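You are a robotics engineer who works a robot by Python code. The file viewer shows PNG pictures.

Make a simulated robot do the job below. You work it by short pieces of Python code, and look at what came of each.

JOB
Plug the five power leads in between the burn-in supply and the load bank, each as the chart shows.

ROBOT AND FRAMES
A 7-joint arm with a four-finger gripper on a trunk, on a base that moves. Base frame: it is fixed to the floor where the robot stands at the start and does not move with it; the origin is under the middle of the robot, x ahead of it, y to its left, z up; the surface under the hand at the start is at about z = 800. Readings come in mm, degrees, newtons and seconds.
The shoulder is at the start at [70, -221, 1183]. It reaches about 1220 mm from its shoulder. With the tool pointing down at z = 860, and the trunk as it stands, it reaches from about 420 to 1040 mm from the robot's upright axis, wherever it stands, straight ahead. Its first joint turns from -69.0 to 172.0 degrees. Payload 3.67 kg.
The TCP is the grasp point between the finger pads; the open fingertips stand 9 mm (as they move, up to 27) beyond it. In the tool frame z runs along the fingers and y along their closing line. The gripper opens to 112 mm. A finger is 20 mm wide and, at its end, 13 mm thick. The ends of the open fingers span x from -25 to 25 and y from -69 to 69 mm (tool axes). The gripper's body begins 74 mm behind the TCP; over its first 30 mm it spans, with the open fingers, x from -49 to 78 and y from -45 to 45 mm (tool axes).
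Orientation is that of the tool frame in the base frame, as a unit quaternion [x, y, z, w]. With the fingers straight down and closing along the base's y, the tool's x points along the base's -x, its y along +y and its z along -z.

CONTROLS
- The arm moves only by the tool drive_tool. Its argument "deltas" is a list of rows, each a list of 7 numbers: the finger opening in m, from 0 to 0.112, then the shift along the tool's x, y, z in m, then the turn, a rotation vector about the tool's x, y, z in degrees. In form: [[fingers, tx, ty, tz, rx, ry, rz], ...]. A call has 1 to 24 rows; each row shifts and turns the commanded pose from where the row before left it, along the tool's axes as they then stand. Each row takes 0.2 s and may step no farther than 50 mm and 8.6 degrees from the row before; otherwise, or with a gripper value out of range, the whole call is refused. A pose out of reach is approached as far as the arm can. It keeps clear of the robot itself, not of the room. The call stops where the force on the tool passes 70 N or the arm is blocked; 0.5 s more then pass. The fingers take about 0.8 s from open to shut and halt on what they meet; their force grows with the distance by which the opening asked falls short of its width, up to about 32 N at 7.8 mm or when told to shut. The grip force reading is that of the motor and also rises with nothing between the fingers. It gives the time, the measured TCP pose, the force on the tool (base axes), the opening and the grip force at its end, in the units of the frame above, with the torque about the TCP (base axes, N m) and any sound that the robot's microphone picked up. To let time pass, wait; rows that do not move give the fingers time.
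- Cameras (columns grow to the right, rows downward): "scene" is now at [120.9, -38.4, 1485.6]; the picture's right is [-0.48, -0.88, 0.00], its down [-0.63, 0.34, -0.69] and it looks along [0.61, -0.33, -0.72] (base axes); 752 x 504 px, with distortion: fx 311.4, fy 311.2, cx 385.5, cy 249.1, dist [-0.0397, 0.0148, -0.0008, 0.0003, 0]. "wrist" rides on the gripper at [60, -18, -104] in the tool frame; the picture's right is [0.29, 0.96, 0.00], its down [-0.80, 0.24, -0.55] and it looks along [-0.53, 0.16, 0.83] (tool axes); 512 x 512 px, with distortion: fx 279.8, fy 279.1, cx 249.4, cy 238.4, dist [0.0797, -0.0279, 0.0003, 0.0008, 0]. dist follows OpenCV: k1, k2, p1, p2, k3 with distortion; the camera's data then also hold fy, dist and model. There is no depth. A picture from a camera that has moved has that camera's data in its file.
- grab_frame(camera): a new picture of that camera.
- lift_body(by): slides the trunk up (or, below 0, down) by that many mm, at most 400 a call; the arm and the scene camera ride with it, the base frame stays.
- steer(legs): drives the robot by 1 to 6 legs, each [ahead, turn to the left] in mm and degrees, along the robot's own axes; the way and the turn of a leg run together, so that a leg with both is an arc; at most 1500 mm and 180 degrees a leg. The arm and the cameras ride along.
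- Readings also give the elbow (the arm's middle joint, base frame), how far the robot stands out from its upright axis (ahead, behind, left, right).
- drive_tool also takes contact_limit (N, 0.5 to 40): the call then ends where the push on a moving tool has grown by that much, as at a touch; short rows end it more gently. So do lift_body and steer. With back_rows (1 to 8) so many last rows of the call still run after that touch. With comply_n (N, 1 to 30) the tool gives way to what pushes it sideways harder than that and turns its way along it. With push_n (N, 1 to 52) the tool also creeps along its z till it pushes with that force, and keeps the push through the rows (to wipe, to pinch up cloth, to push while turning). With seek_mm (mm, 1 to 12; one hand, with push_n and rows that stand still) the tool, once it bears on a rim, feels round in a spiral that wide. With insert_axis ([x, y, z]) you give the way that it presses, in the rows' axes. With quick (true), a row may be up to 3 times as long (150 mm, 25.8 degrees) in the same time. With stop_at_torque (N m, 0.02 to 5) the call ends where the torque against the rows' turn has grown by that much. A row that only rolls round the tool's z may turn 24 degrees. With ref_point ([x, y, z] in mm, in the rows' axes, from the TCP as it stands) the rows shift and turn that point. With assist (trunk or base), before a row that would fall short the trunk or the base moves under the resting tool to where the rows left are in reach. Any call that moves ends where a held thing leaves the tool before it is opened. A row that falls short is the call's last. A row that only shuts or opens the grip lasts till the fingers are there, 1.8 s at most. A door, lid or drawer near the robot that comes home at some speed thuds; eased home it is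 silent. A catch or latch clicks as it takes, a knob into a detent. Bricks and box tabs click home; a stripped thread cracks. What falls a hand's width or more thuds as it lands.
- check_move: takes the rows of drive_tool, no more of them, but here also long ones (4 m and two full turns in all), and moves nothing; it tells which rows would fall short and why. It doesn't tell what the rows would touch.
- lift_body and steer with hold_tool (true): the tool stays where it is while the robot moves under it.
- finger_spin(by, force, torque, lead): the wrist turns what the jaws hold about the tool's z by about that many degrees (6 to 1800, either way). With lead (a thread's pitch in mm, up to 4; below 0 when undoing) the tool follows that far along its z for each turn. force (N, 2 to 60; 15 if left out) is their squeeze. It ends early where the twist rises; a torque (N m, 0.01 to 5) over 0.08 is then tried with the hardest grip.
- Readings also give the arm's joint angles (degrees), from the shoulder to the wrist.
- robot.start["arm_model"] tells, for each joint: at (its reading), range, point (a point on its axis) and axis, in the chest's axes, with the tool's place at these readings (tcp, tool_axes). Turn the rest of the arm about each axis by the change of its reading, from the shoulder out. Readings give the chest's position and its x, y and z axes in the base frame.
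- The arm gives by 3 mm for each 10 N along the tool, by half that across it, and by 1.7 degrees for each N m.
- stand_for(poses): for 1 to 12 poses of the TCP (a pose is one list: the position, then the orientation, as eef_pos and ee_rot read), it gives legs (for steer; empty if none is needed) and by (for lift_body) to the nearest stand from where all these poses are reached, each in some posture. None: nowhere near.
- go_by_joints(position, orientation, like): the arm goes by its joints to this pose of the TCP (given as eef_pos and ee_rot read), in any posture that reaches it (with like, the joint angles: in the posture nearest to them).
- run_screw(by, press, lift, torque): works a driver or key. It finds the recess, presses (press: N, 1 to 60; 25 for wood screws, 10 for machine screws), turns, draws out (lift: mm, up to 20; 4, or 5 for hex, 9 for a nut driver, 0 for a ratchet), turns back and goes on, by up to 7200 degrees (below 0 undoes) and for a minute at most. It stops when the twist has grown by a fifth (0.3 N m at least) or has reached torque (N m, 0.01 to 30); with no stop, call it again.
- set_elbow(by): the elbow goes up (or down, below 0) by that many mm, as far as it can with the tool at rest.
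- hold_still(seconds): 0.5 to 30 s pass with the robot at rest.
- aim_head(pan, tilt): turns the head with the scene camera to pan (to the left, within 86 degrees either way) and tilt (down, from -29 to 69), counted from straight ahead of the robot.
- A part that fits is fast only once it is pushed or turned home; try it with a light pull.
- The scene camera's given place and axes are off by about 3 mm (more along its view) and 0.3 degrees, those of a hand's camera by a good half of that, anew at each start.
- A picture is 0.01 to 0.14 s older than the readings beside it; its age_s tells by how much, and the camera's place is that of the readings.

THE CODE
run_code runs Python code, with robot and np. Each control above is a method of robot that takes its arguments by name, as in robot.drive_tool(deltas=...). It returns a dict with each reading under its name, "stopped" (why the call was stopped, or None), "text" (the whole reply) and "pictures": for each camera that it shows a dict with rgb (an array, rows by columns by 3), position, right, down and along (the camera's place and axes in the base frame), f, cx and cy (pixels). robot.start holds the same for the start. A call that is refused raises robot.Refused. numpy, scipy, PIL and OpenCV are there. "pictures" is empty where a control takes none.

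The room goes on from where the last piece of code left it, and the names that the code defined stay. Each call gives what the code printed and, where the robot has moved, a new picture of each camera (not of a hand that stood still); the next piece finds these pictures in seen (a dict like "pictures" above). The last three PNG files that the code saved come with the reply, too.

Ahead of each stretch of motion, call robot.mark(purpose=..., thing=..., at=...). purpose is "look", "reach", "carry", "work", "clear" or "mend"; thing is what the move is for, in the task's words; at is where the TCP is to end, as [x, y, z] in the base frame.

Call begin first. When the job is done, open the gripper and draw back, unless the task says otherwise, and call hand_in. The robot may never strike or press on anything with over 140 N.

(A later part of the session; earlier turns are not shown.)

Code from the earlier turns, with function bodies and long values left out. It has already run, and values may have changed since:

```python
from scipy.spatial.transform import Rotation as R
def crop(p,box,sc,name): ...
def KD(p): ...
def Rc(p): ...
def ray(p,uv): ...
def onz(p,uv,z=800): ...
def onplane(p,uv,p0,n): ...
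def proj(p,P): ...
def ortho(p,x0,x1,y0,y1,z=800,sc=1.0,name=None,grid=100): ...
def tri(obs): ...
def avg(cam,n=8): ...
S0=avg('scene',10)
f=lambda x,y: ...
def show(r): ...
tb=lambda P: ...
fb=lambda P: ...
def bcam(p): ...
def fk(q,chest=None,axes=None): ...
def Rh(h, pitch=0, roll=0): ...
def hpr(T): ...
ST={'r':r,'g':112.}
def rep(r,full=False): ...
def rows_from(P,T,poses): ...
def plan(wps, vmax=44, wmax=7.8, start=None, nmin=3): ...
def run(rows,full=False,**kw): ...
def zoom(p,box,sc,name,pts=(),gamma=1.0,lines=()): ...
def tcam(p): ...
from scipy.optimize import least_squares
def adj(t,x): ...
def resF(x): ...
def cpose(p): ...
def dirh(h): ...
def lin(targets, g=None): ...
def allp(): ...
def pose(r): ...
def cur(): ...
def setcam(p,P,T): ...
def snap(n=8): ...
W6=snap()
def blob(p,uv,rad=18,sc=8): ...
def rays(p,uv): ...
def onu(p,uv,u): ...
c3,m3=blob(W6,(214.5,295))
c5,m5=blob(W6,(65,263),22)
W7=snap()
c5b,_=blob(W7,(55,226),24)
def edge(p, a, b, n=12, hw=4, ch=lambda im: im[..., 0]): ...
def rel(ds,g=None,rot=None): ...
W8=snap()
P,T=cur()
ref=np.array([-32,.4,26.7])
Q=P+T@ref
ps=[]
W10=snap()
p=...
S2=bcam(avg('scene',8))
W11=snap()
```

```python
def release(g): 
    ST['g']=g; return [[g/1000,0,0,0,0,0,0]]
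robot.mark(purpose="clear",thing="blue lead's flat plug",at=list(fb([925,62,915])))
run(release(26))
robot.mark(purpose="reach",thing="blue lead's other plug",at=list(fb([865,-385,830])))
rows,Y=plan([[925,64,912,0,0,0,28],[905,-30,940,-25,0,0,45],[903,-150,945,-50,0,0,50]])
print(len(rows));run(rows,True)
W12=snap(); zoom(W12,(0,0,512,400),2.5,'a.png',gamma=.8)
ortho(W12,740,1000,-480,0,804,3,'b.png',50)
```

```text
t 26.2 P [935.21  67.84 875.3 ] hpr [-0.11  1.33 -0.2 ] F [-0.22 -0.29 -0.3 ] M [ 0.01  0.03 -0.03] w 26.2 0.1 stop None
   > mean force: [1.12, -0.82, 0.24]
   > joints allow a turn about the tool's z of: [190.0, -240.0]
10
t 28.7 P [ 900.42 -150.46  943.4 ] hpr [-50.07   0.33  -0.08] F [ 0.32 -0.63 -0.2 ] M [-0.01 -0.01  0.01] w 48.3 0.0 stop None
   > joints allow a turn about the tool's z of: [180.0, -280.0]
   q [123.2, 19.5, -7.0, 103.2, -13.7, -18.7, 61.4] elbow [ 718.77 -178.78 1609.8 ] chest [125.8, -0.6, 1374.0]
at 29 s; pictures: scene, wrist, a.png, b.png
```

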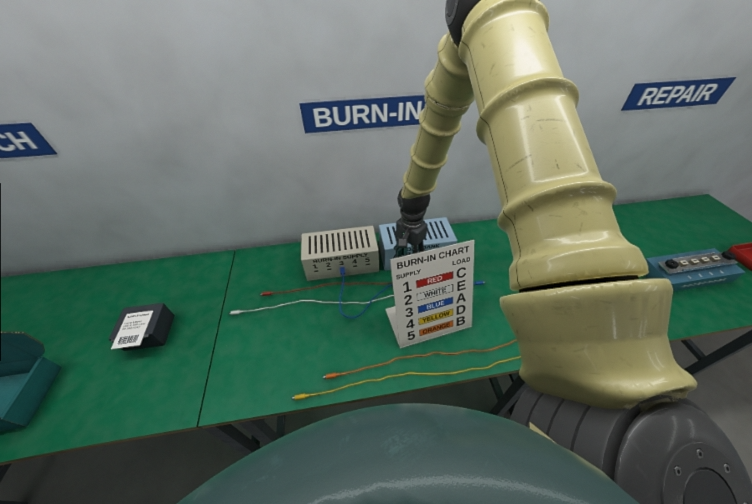

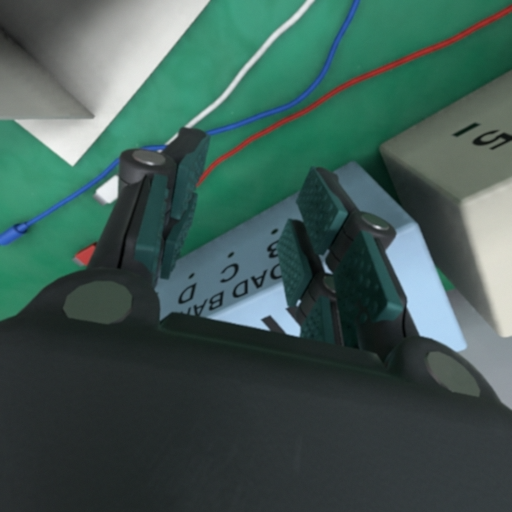

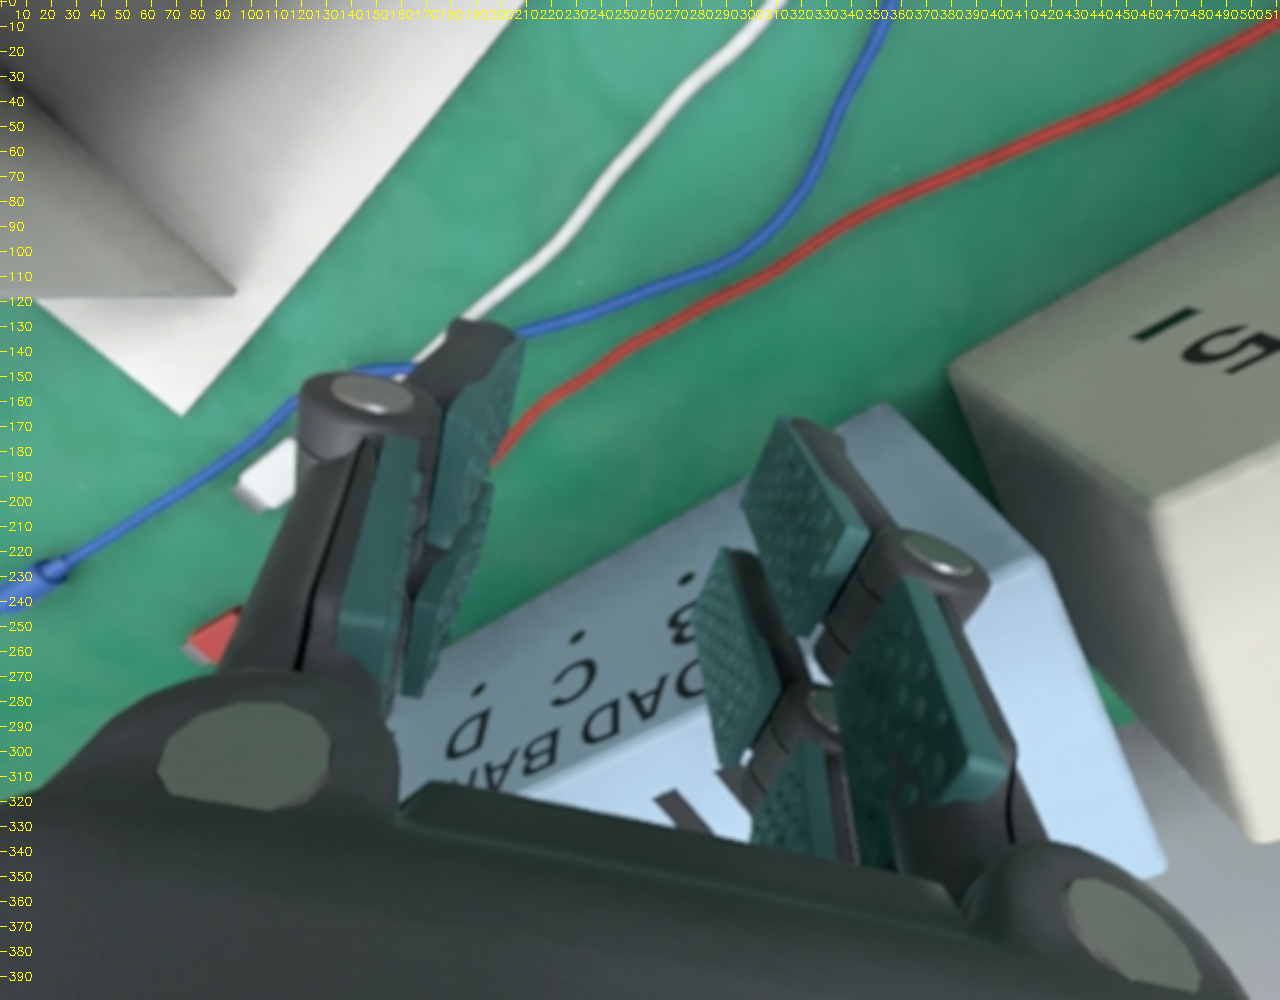

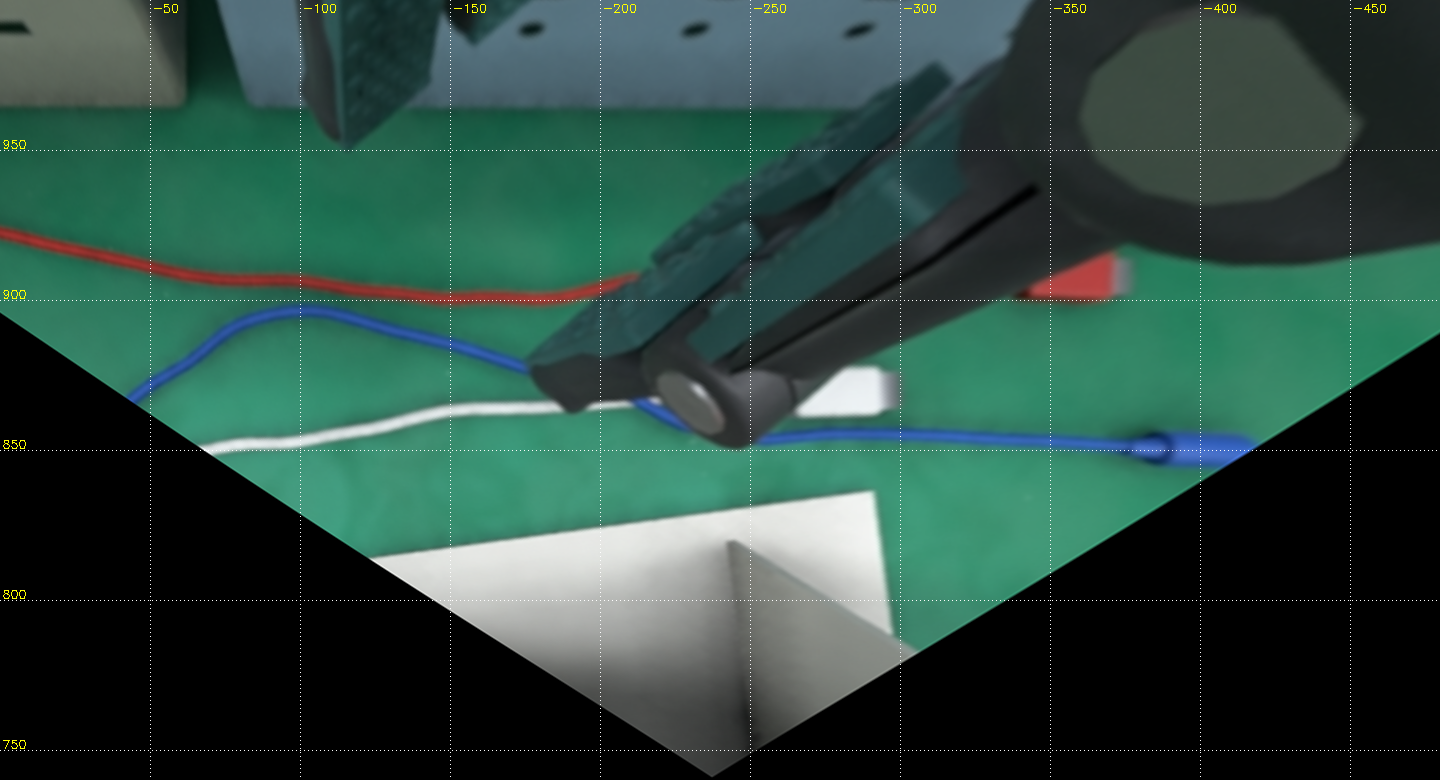

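```python
S3=bcam(avg('scene',8)); zoom(S3,(380,180,500,300),9,'a.png')
S0b=bcam(S0)
print(tri([(S0b,f(1074,64)),(S3,(474.6,239.3))]),tri([(S0b,f(710,124)),(S3,(389.5,258.7))]))
for p,a,b in [(W12,(184,256),(292,197))]:
    E=np.array([onz(p,q,800.5) for q in edge(p,a,b)]);print(E[:,0],E[[0,-1],1])
for g in [(274,231),(230,254),(191,275),(466,130)]:
    c,m=blob(W12,g,8 if g[0]<400 else 18);print(c,onu(W12,c,E[:,0].mean()),onu(W12,m,E[:,0].mean()).std(0)*4)
```

```text
(array([ 798.36, -300.32, 1084.48]), [array([ 0.3, -0.1]), array([-0.3,  0.1])]) (array([ 771.83,  -62.71, 1081.38]), [array([-0.7,  0.2]), array([ 0.6, -0.2])])
[965.42 965.41 965.53 965.52 965.87 965.76 965.77 966.   965.79 965.92 965.94 965.97] [-276.97 -143.92]
[274.1  231.11] [ 965.74 -166.25  846.86] [0.   6.03 6.01]
[230.43 254.44] [ 965.74 -211.39  846.65] [0.   6.43 6.6 ]
[191.04 275.45] [ 965.74 -256.62  846.31] [0.   6.42 6.51]
[465.64 129.25] [965.74 -21.11 847.69] [ 0.   15.45  6.49]
at 29 s; pictures: a.png
```

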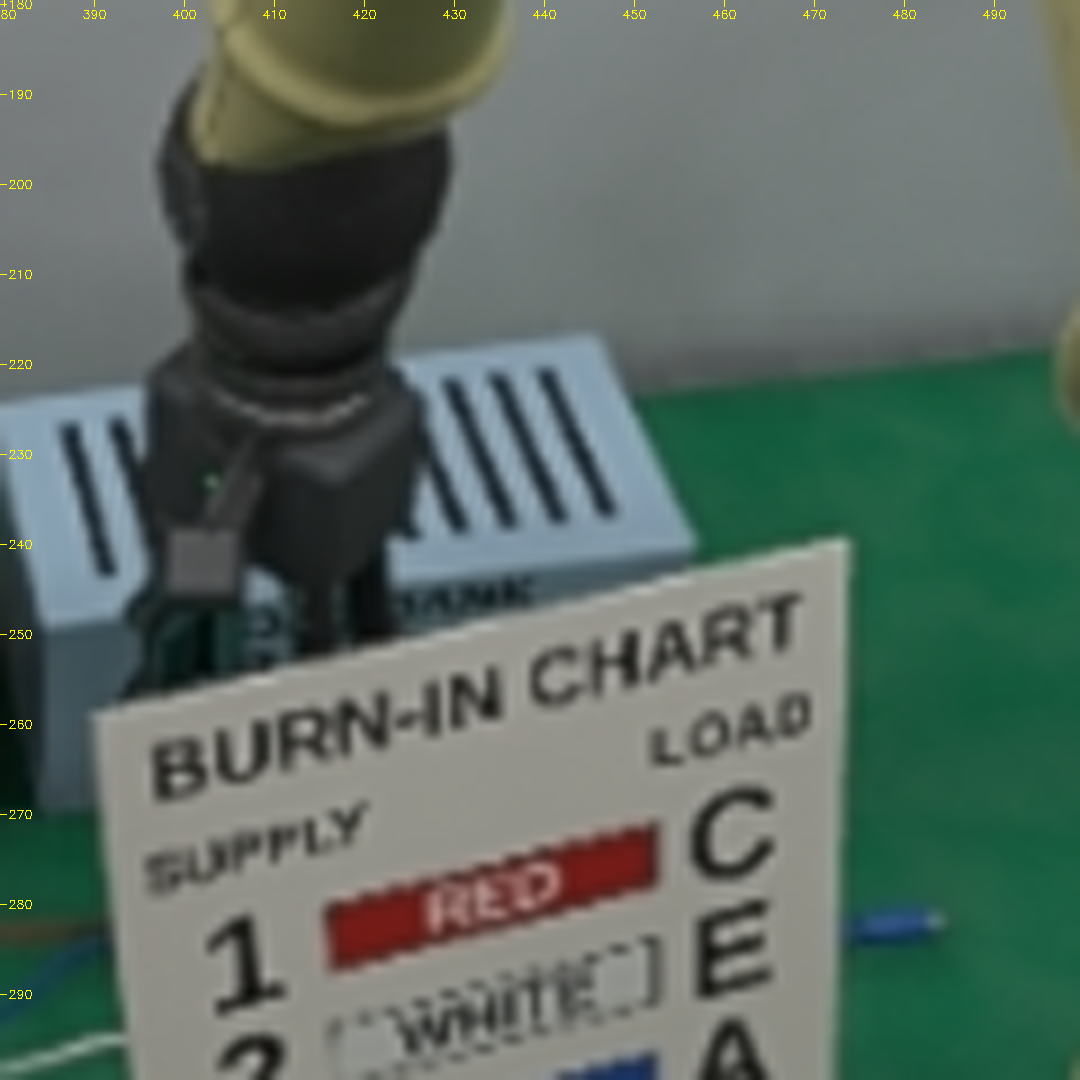

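```python
rows,Y=plan([[898,-300,925,-78,0,0,30],[868,-378,888,-90,0,0,24],[850,-388,858,-90.5,0,0,24]])
print(len(rows));run(rows,True)
W13=snap(); 
def vortho(p,z,name,hw=40,sc=11,c=None):
    if c is None: c=p['P']+p['T']@[-15,0,0]
    return ortho(p,round(c[0])-hw,round(c[0])+hw,round(c[1])-hw,round(c[1])+hw,z,sc,name,10)
vortho(W13,806,'b.png');zoom(W13,(190,150,290,270),8,'a.png',gamma=.8)
```

```text
9
t 32.0 P [ 849.24 -387.78  862.4 ] hpr [-90.36  -0.19   0.17] F [-1.36 -0.67  0.  ] M [-0.01  0.02  0.  ] w 22.8 0.0 stop None
   > joints allow a turn about the tool's z of: [160.0, -300.0]
   q [119.3, 37.0, -17.9, 99.7, -3.8, -13.0, 72.0] elbow [ 711.15 -335.49 1543.1 ] chest [126.2, -0.9, 1373.1]
at 32 s; pictures: scene, wrist, b.png, a.png
```

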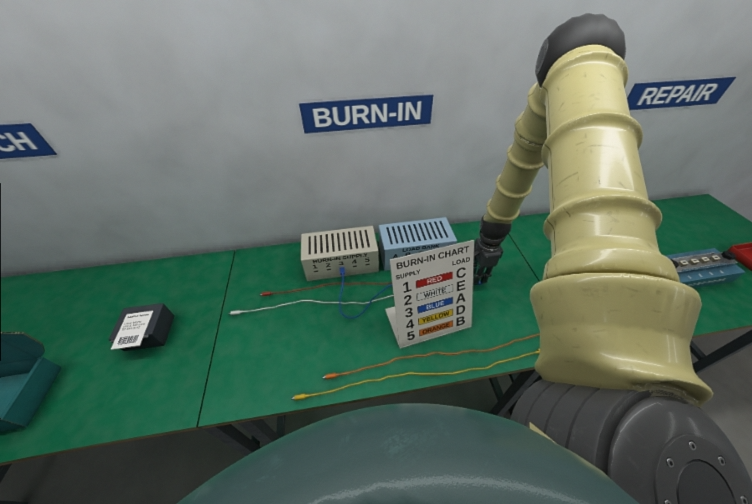

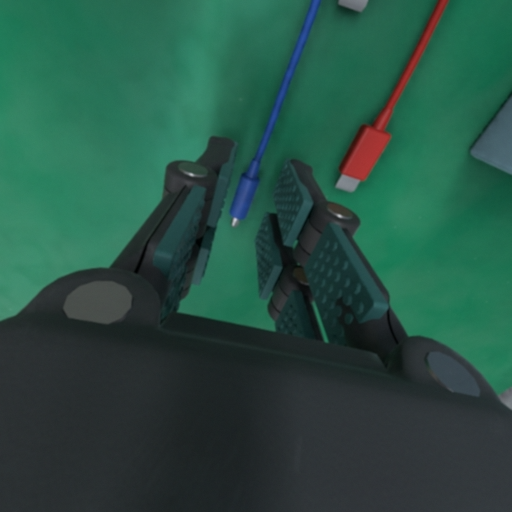

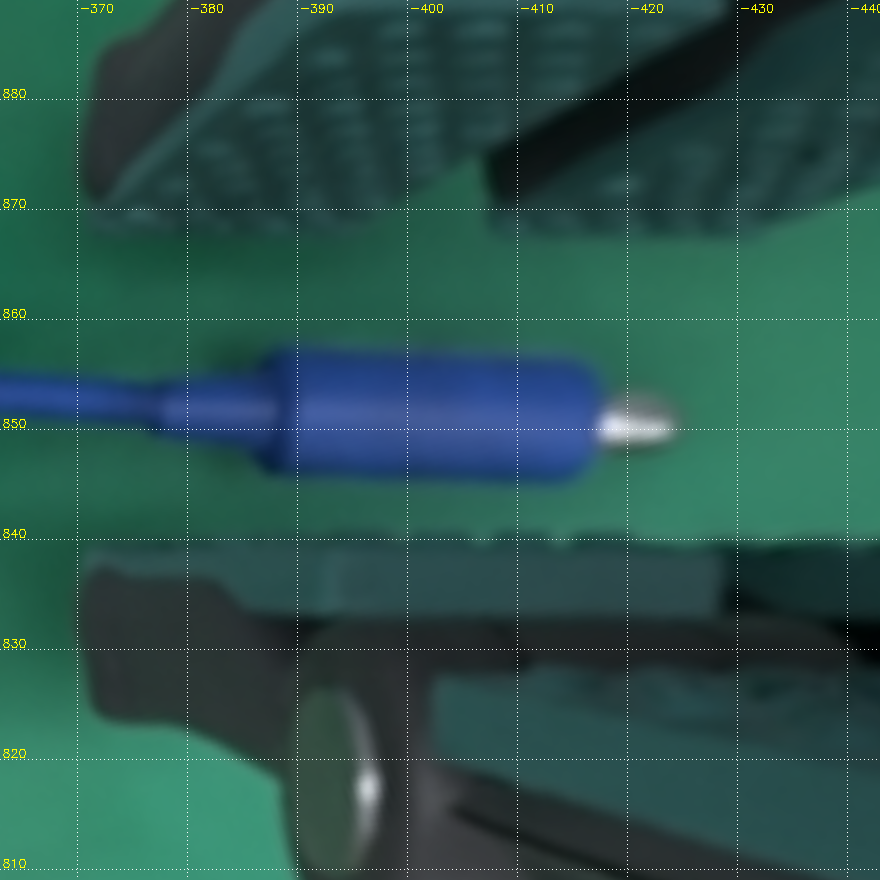

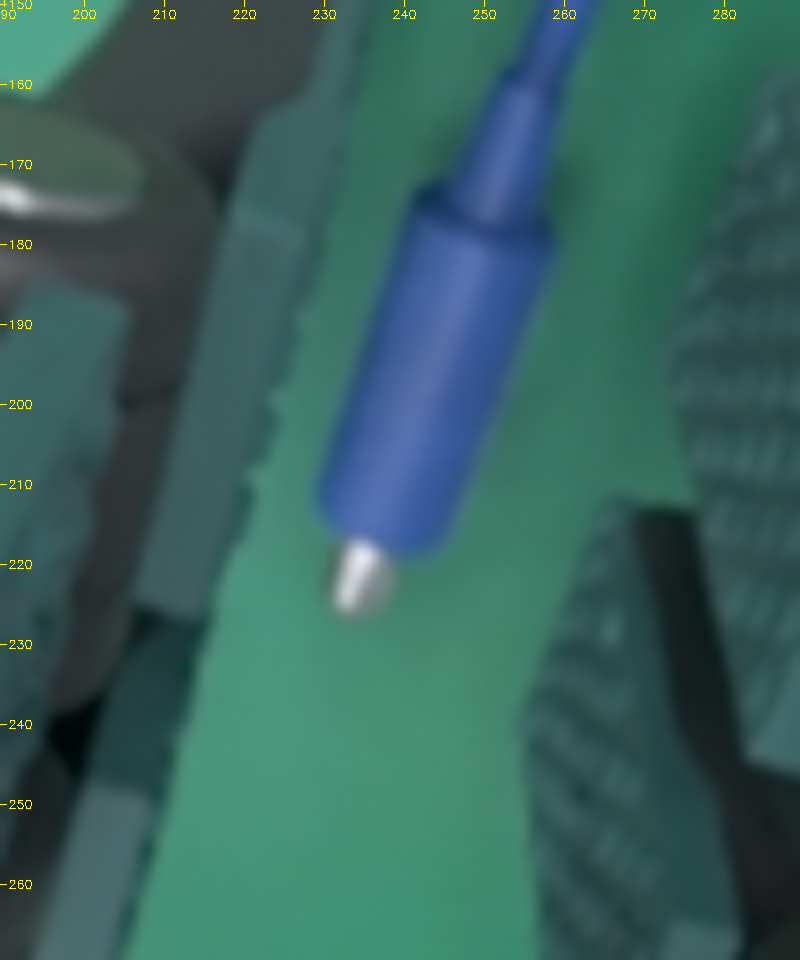

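```python
def descend(sh,h,off=32,zt=826,zf=835,roll=0,g=None):
    g=ST['g'] if g is None else g
    tg=np.array([sh[0],sh[1],0])-off*dirh(h); P,T=cur(); U=Rh(h,0,roll)
    tg=tg-(U@[0,0,23])*[1,1,0]
    n=max(2,int(np.ceil(np.linalg.norm(R.from_matrix(T.T@U).as_rotvec(degrees=True))/7))+1)
    ps=[]
    for i in range(1,n+1):
        a=min(1,i/(n-1)); b=1-(1-i/n)**1.5
        ps.append((np.r_[P[:2]+(tg[:2]-P[:2])*a,P[2]+(zf-P[2])*b],T@R.from_rotvec(a*R.from_matrix(T.T@U).as_rotvec()).as_matrix(),g))
    run(rows_from(P,T,ps)); return tg
def touch(d=(0,0),zt=825.5):
    P,T=cur(); dz=zt-P[2]
    return run(rel([[d[0],d[1],dz*k] for k in (.4,.6,.8,1)]),contact_limit=3)
def grip(up=1.2):
    return run([[0,0,0,-up/1000,0,0,0],[0,0,0,0,0,0,0]])
tg=descend((850.7,-414.3),-92.4);print(tg)
W14=snap(4); vortho(W14,806,'b.png')
```

```text
t 32.9 P [ 852.7  -381.13  833.2 ] hpr [-92.33  -0.06  -0.42] F [-0.35  0.73 -0.2 ] M [ 0.02 -0.03  0.  ] w 22.8 0.1 stop None
   > joints allow a turn about the tool's z of: [160.0, -300.0]
[ 852.04 -382.33    0.  ]
at 33 s; pictures: scene, wrist, b.png
```

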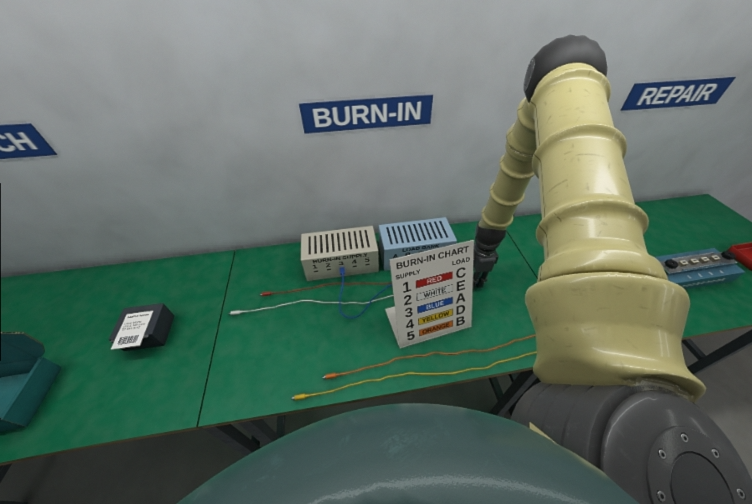

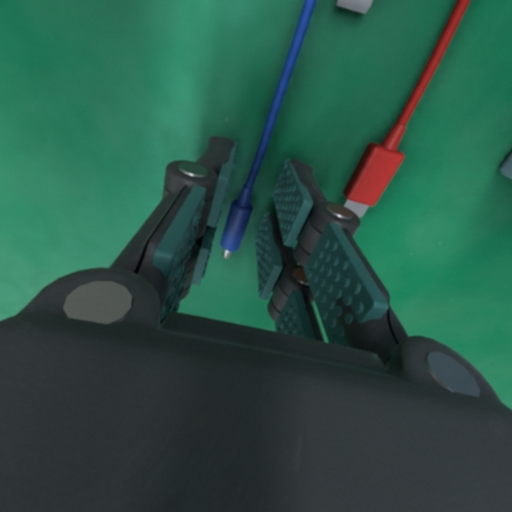

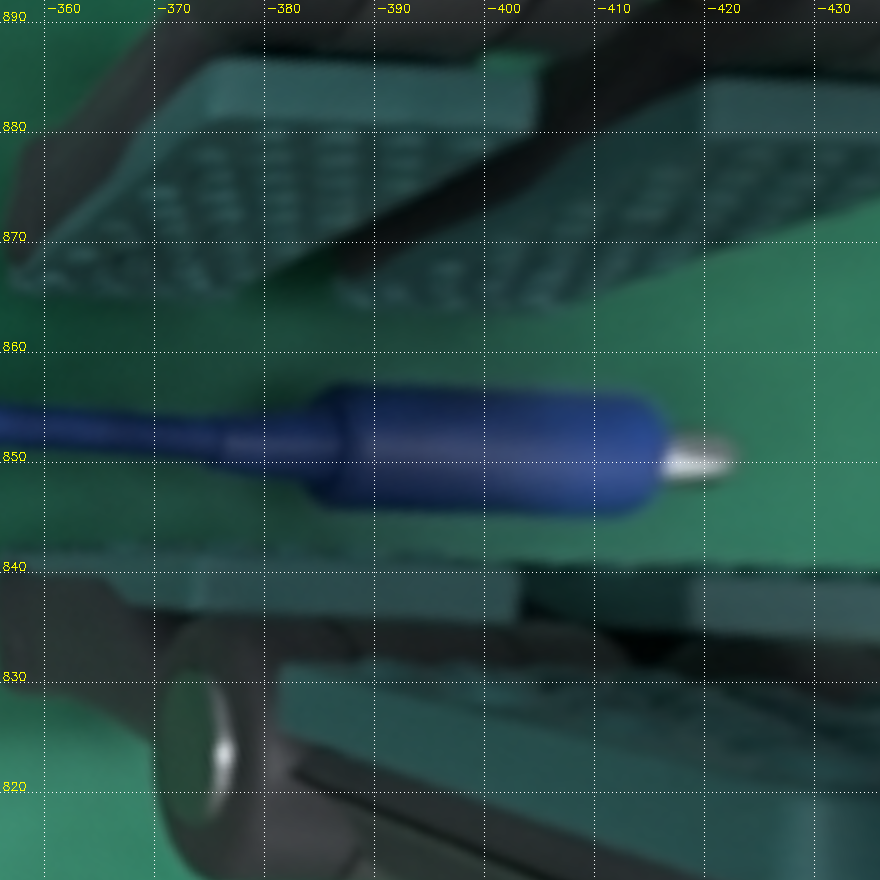

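```python
touch((-1.2,.6),824.5); zt=cur()[0][2]
grip(1.5)
W15=snap(); zoom(W15,(200,170,280,280),8,'a.png',gamma=.7)
```

```text
t 34.2 P [ 854.19 -382.11  827.4 ] hpr [-92.4   -0.09  -0.36] F [-1.01 -0.45  1.4 ] M [ 0.03 -0.02  0.02] w 22.8 0.0 stop stopped in row 4: the force on the tool changed by as much as was asked; the commanded pose now lies on the row's line, as far along as the tool got
   > joints allow a turn about the tool's z of: [160.0, -300.0]
   > stopped in row 4: the force on the tool changed by as much as was asked; the commanded pose now lies on the row's line, as far along as the tool got
t 34.7 P [ 853.59 -382.52  829.7 ] hpr [-92.41  -0.02  -0.27] F [ 0.   0.  -0.5] M [ 0.03 -0.01  0.03] w 11.9 32.3 stop None
   > joints allow a turn about the tool's z of: [160.0, -300.0]
at 35 s; pictures: scene, wrist, a.png
```

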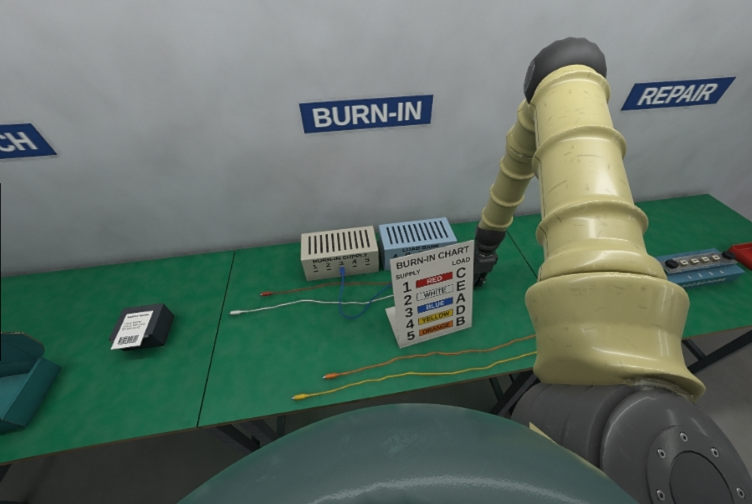

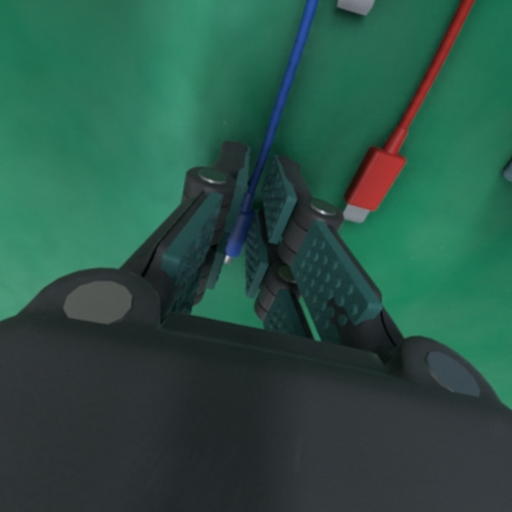

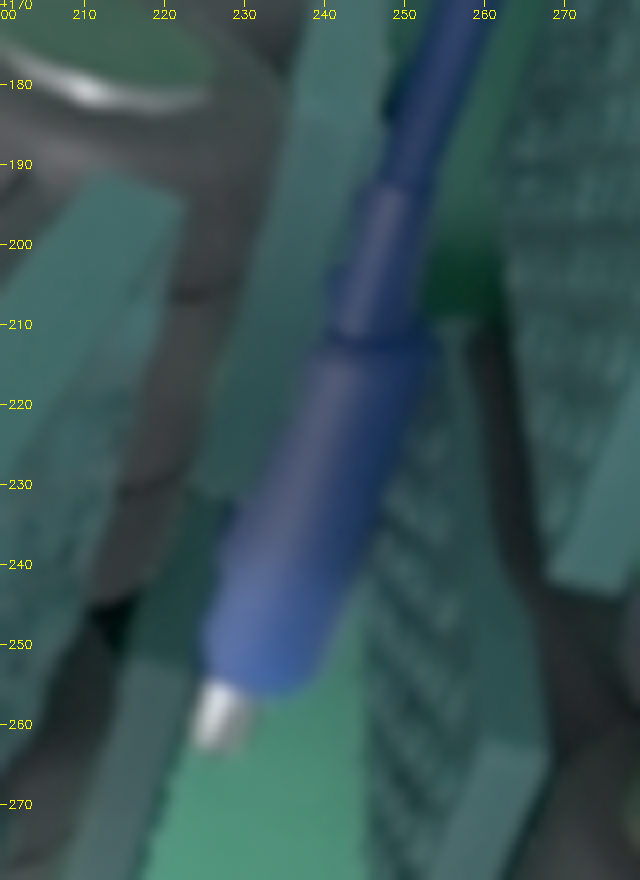

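```python
robot.mark(purpose="carry",thing="blue lead's barrel plug to load socket A",at=list(fb([922,-121,870])))
rows,Y=plan([[862,-380,866,-88,0,0,0],[897,-315,888,-62,0,0,0],[897,-170,880,-12,0,0,0],[908,-121,870,0,0,0,0]])
print(len(rows));run(rows,True)
W16=snap(); zoom(W16,(190,220,270,310),10,'a.png',gamma=.7)
```

```text
14
t 37.8 P [ 907.58 -121.88  870.5 ] hpr [-0.01  0.08 -0.09] F [-0.48  0.47  0.1 ] M [-0.01  0.01 -0.01] w 11.9 32.3 stop None
   > joints allow a turn about the tool's z of: [220.0, -230.0]
   q [114.7, 22.4, 0.8, 98.4, -35.0, -17.7, 31.9] elbow [ 746.41 -192.58 1540.6 ] chest [126.1, -0.4, 1372.8]
at 38 s; pictures: scene, wrist, a.png
```

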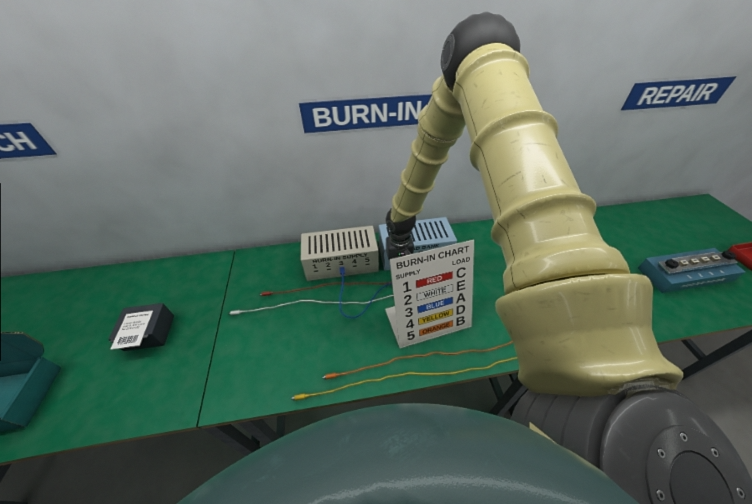

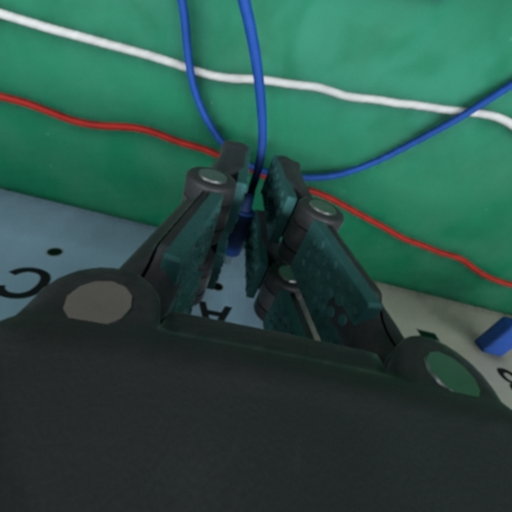

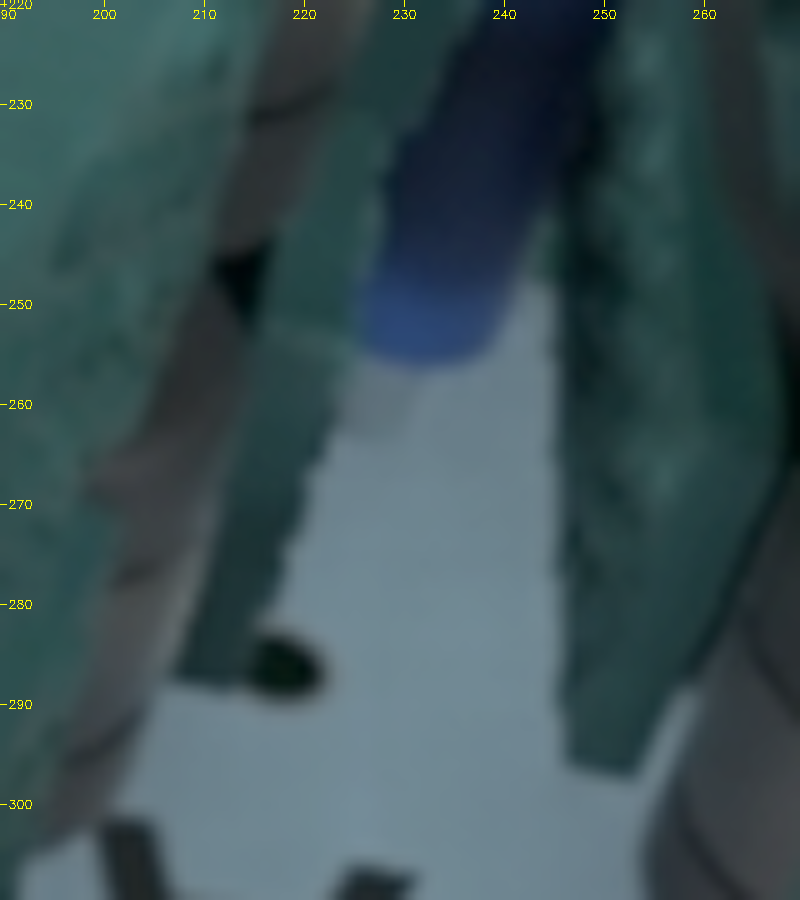

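```python
def face(p,segs,ch=lambda im:im[...,0]):
    E=np.vstack([[onz(p,q,800.5) for q in edge(p,a,b,hw=5,ch=ch)] for a,b in segs])
    k=np.polyfit(E[:,1],E[:,0],1);print('face u',np.polyval(k,p['P'][1]).round(2),'slope deg',np.degrees(k[0]).round(2),'res',(E[:,0]-np.polyval(k,E[:,1])).std().round(2),'v',E[[0,-1],1]);return k
face(W16,[((4,189),(148,225))]);face(W16,[((385,283),(500,305))])
cC,m=blob(W16,(55,251.5),14)
for u in (965,966,967,968): 
    a=onu(W16,(217.5,286.3),u);b=onu(W16,cC,u);print(u,a,b,a-b,onu(W16,m,u).std(0)*4)
t=tcam(W16);tip=onz(t,(226.3,263.7),20.2)+[0,0,2.6];print(tip,W16['P']+W16['T']@tip, onz(t,(231.5,256.3),17.2))
zoom(W16,(440,290,512,380),8,'a.png',gamma=.7)
```

```text
face u 968.56 slope deg 0.19 res 0.06 v [-267.47 -177.72]
face u 970.6 slope deg -0.76 res 0.44 v [ 13.97 119.08]
965 [ 965.  -122.6  851. ] [ 965.   -211.36  850.85] [ 0.   88.76  0.15] [0.   6.24 6.01]
966 [ 966.   -122.47  849.94] [ 966.   -211.99  849.78] [ 0.   89.52  0.15] [0.   6.29 6.06]
967 [ 967.   -122.34  848.88] [ 967.   -212.62  848.72] [ 0.   90.28  0.16] [0.   6.34 6.11]
968 [ 968.   -122.21  847.82] [ 968.   -213.25  847.66] [ 0.   91.04  0.16] [0.   6.4  6.16]
[-39.85   0.17  22.8 ] [ 947.4  -121.76  847.65] [-31.65   1.2   17.2 ]
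at 38 s; pictures: a.png
```

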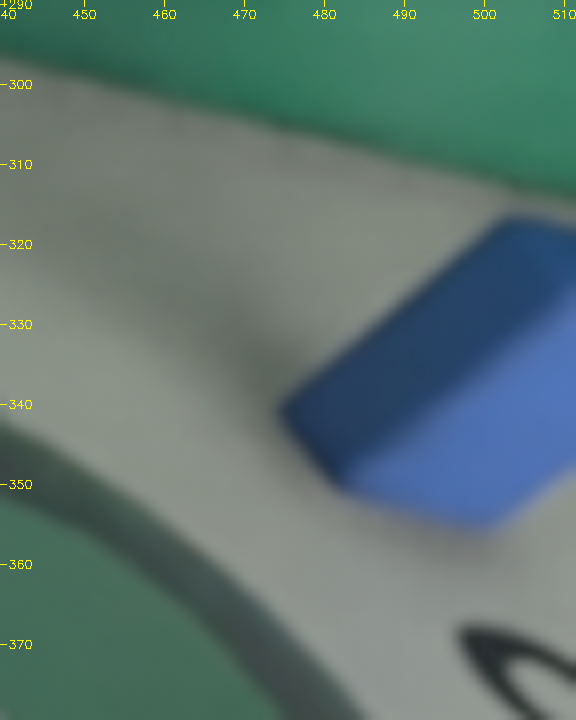

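```python
robot.mark(purpose="work",thing="blue lead's barrel plug into load socket A",at=list(fb([936,-122,871])))
run(rel([[11,-.4,.4],[16,-.5,.5]]))
W17=snap(); zoom(W17,(200,235,260,295),12,'a.png',gamma=.6)
face(W17,[((4,170),(150,206))])
g=proj(W17,[967.7,-213,848]);cC,m=blob(W17,g,14);print(g,cC)
```

```text
t 38.6 P [ 925.54 -119.75  870.2 ] hpr [-0.16 -0.09  0.  ] F [-0.12 -0.57 -0.4 ] M [-0.    0.01  0.  ] w 11.9 31.9 stop None
   > joints allow a turn about the tool's z of: [220.0, -230.0]
face u 968.18 slope deg 0.04 res 0.05 v [-261.76 -175.51]
[ 47.05 224.  ] [ 53.13 224.71]
at 39 s; pictures: scene, wrist, a.png
```

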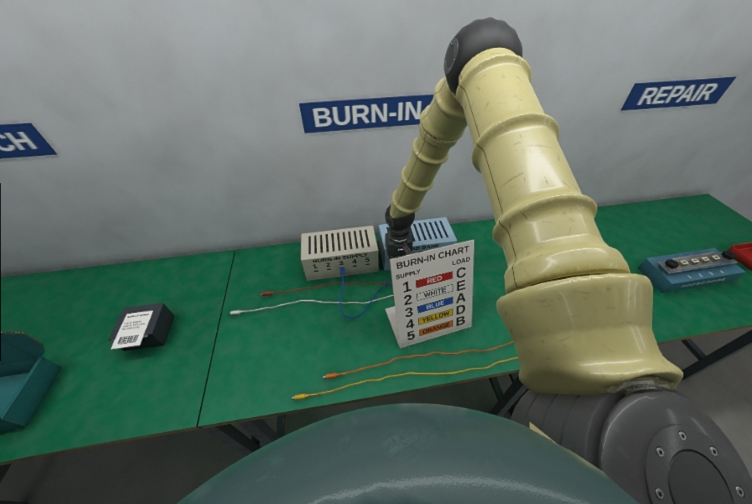

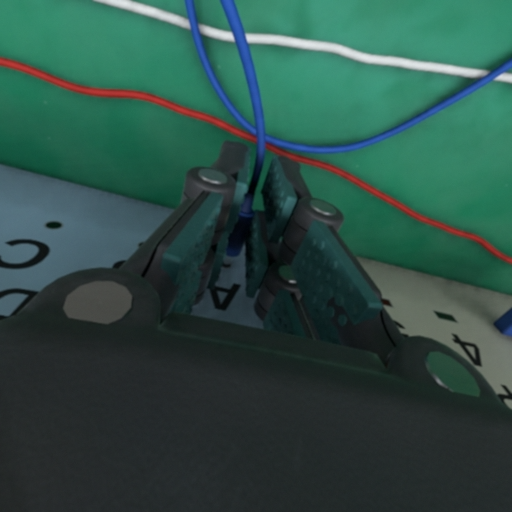

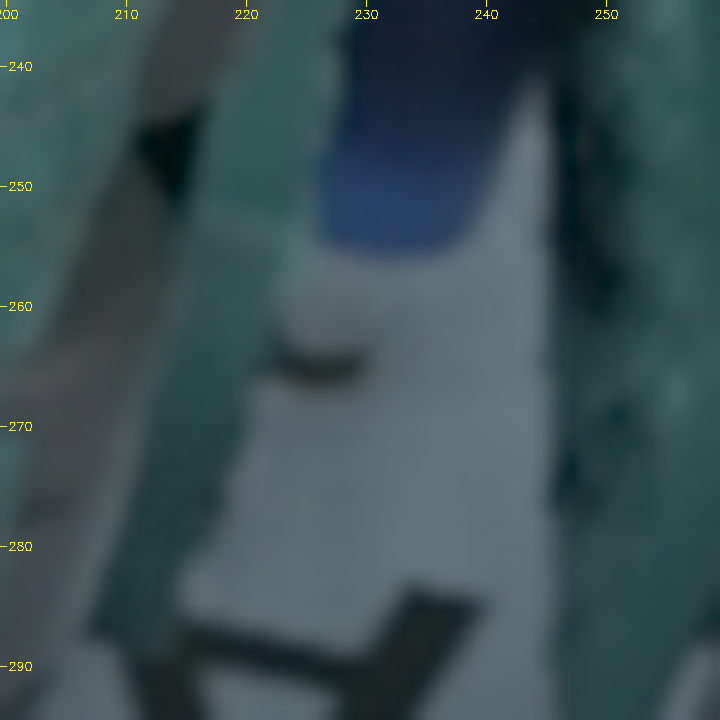

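```python
def obsmake(p,socks,segs):
    return dict(p=p,s=socks,e=[edge(p,a,b,n=5,hw=5) for a,b in segs])
def gseg(p,v0,v1): return tuple(proj(p,[[968,v0,800.5],[968,v1,800.5]]))
OB=[obsmake(W6,[(2,c3),(4,c5)],[((50,211),(138,233))]),
    obsmake(W7,[(4,c5b)],[((40,175),(160,208)),((364,258),(380,262))]),
    obsmake(W8,[(4,blob(W8,(54,221),24)[0])],[gseg(W8,-52,18),gseg(W8,178,191)]),
    obsmake(W11,[(4,blob(W11,(61,202),24)[0])],[gseg(W11,-52,18),gseg(W11,174,191)]),
    obsmake(W12,[(6,blob(W12,(274,231),8)[0]),(7,blob(W12,(230,254),8)[0]),(8,blob(W12,(191,275),8)[0]),(4,blob(W12,(466,130),18)[0])],[((184,256),(292,197)),gseg(W12,-52,20)]),
    obsmake(W16,[(5,np.array([217.5,286.3])),(7,blob(W16,(55,251.5),14)[0])],[((4,189),(148,225)),gseg(W16,18,110)]),
    obsmake(W17,[(7,cC),(3,blob(W17,(446,317),16)[0])],[gseg(W17,-260,-178),gseg(W17,18,110)])]
def spos(G,i): # G: us,ul,vs,vl,pitch,z
    return np.array([G[0],G[2]-(i-2)*G[4],G[5]]) if i<5 else np.array([G[1],G[3]-(i-7)*G[4],G[5]])
def ores(G,o,x):
    p=o['p'];q=setcam(p,p['P']+x[:3],R.from_rotvec(x[3:],degrees=True).as_matrix()@p['T']);res=[x[:3]/1.2,x[3:]/.1]
    for i,c in o['s']: res.append((proj(q,spos(G,i))-c)/.3)
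    for E in o['e']:
        d=rays(q,E);X=q['position']+d*((800.5-q['position'][2])/d[:,2])[:,None]
        res.append((X[:,0]-(G[0] if X[0,1]>-70 else G[1]))/.4)
    return np.concatenate(res)
def bundle():
    global G
    so=least_squares(lambda x:np.concatenate([ores(x[:6],o,x[6+6*k:12+6*k]) for k,o in enumerate(OB)]),np.r_[968,968,68,-212,45,847.5,np.zeros(6*len(OB))],loss='soft_l1',f_scale=2)
    G=so.x[:6];print('G',G,'rms',so.fun.std());return so
sb=bundle()
for k,o in enumerate(OB):
    x=sb.x[6+6*k:12+6*k];print(o['p']['P']+x[:3],x,ores(G,o,x)[6:])
```

```text
G [ 967.38  967.15   69.18 -212.5    45.27  847.2 ] rms 0.9270390872307896
[892.97  68.32 876.04] [-0.72 -0.31 -0.36  0.01  0.01 -0.01] [ 0.01  0.04 -0.03 -0.1  -0.16  0.38 -0.2   0.11 -0.06]
[922.88  70.31 872.79] [-0.12  0.99  0.09 -0.01  0.02  0.03] [-0.01  0.46  0.02  0.45  0.13  0.    0.09 -0.21 -0.24 -0.03  0.4   0.38]
[930.03  67.89 869.5 ] [ 4.02  0.3  -5.2   0.05 -0.1  -0.01] [ 0.5  -7.79 -1.25 -0.99 -0.72 -0.99 -1.05 -0.19 -0.2  -0.2   0.02  0.24]
[936.48  68.67 875.94] [-1.13  1.08 -0.06 -0.04  0.04  0.09] [-0.08  0.77  0.23  0.51  0.26  0.03 -0.18  0.08  0.06  0.47  0.24  0.23]
[ 901.41 -151.3   944.39] [ 0.99 -0.84  0.99 -0.06  0.02  0.07] [ 0.3   0.03  0.16  0.24  0.07  0.64  0.05  0.39 -0.24 -0.01  0.29  0.1   0.52  0.19  0.04  0.33  0.15  0.36]
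[ 907.27 -121.56  869.39] [-0.31  0.33 -1.11 -0.01  0.01  0.02] [-0.08 -0.23  0.09  0.24 -0.04 -0.28  0.08  0.46  0.17 -0.15 -0.41 -0.18  0.05  0.56]
[ 924.65 -121.5   870.29] [-0.89 -1.76  0.09 -0.02  0.03  0.  ] [-0.12  0.19 -0.2   0.43 -0.01 -0.02  0.15  0.13  0.53 -0.09 -0.09  0.14  0.14  0.59]
at 39 s; pictures: none, as the robot has not moved
```

```python
del OB[2]; sb=bundle()
run(rel([[d,-.5,-.35] for d in (1.5,4,7,10,12.5,14.5,16.5)]),contact_limit=14)
W18=snap(); zoom(W18,(200,200,270,295),9,'a.png',gamma=.6)
```

```text
G [ 967.67  967.43   69.16 -212.34   45.23  846.99] rms 0.3562990886233459
t 40.0 P [ 928.86 -121.79  870.6 ] hpr [-0.14 -0.22 -0.02] F [ 3.35 -0.88  3.1 ] M [-0.04 -0.16 -0.1 ] w 11.9 31.6 stop stopped in row 5: the force on the tool changed by as much as was asked; the commanded pose now lies on the row's line, as far along as the tool got
   > joints allow a turn about the tool's z of: [220.0, -230.0]
   > stopped in row 5: the force on the tool changed by as much as was asked; the commanded pose now lies on the row's line, as far along as the tool got
at 40 s; pictures: scene, wrist, a.png
```

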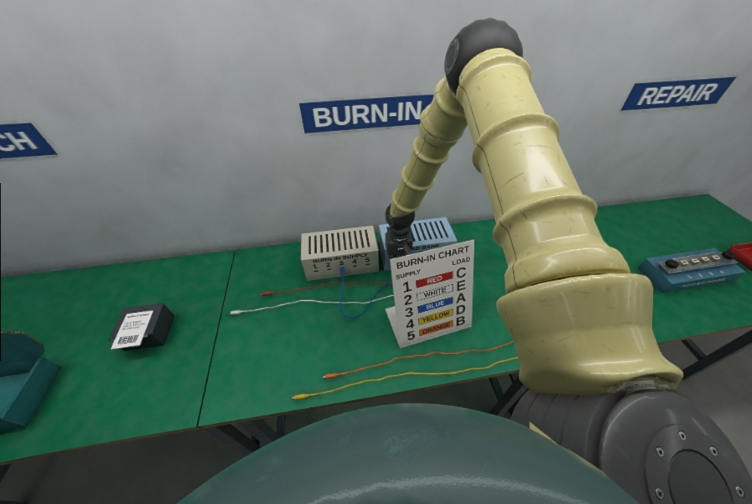

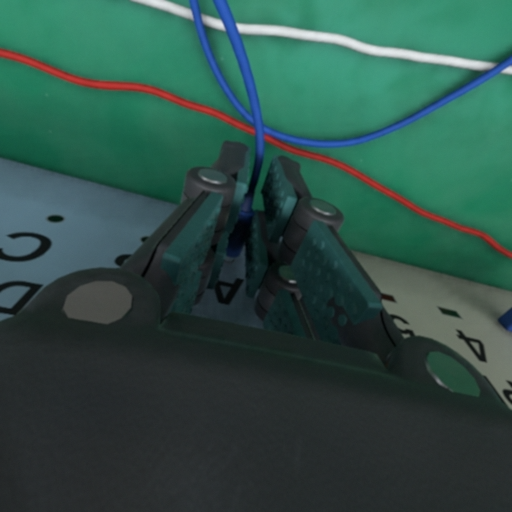

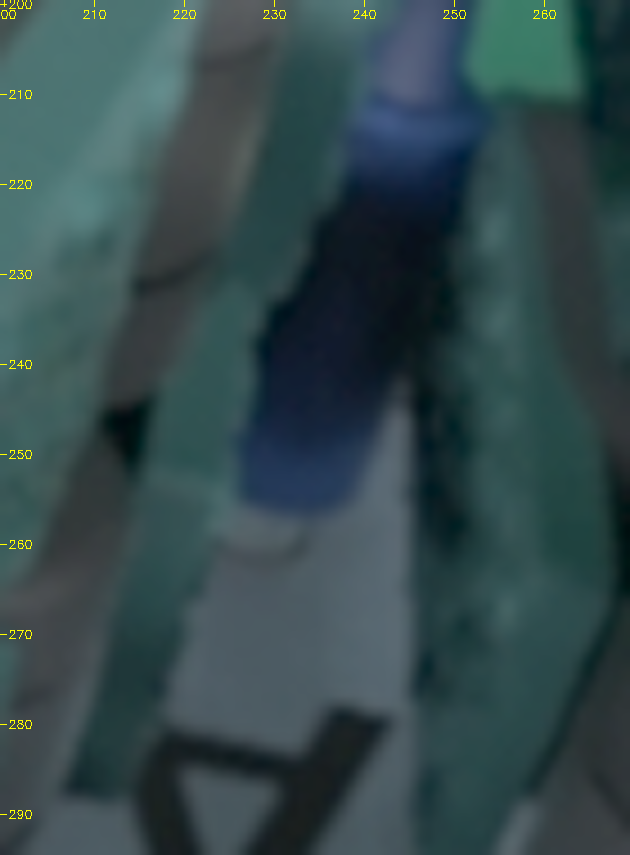

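```python
run(rel([[d,-.2,.7] for d in (2,5,8,10.5,12.5,14,14)]),contact_limit=30)
W19=snap(); zoom(W19,(200,200,270,295),9,'a.png',gamma=.6)
```

```text
t 41.6 P [ 933.92 -122.41  870.9 ] hpr [-0.11  0.56 -0.16] F [-16.22  -0.71   3.7 ] M [-0.02  0.33 -0.04] w 11.9 31.8 stop None
   > joints allow a turn about the tool's z of: [220.0, -220.0]
   > heard: snap
at 42 s; pictures: scene, wrist, a.png
```

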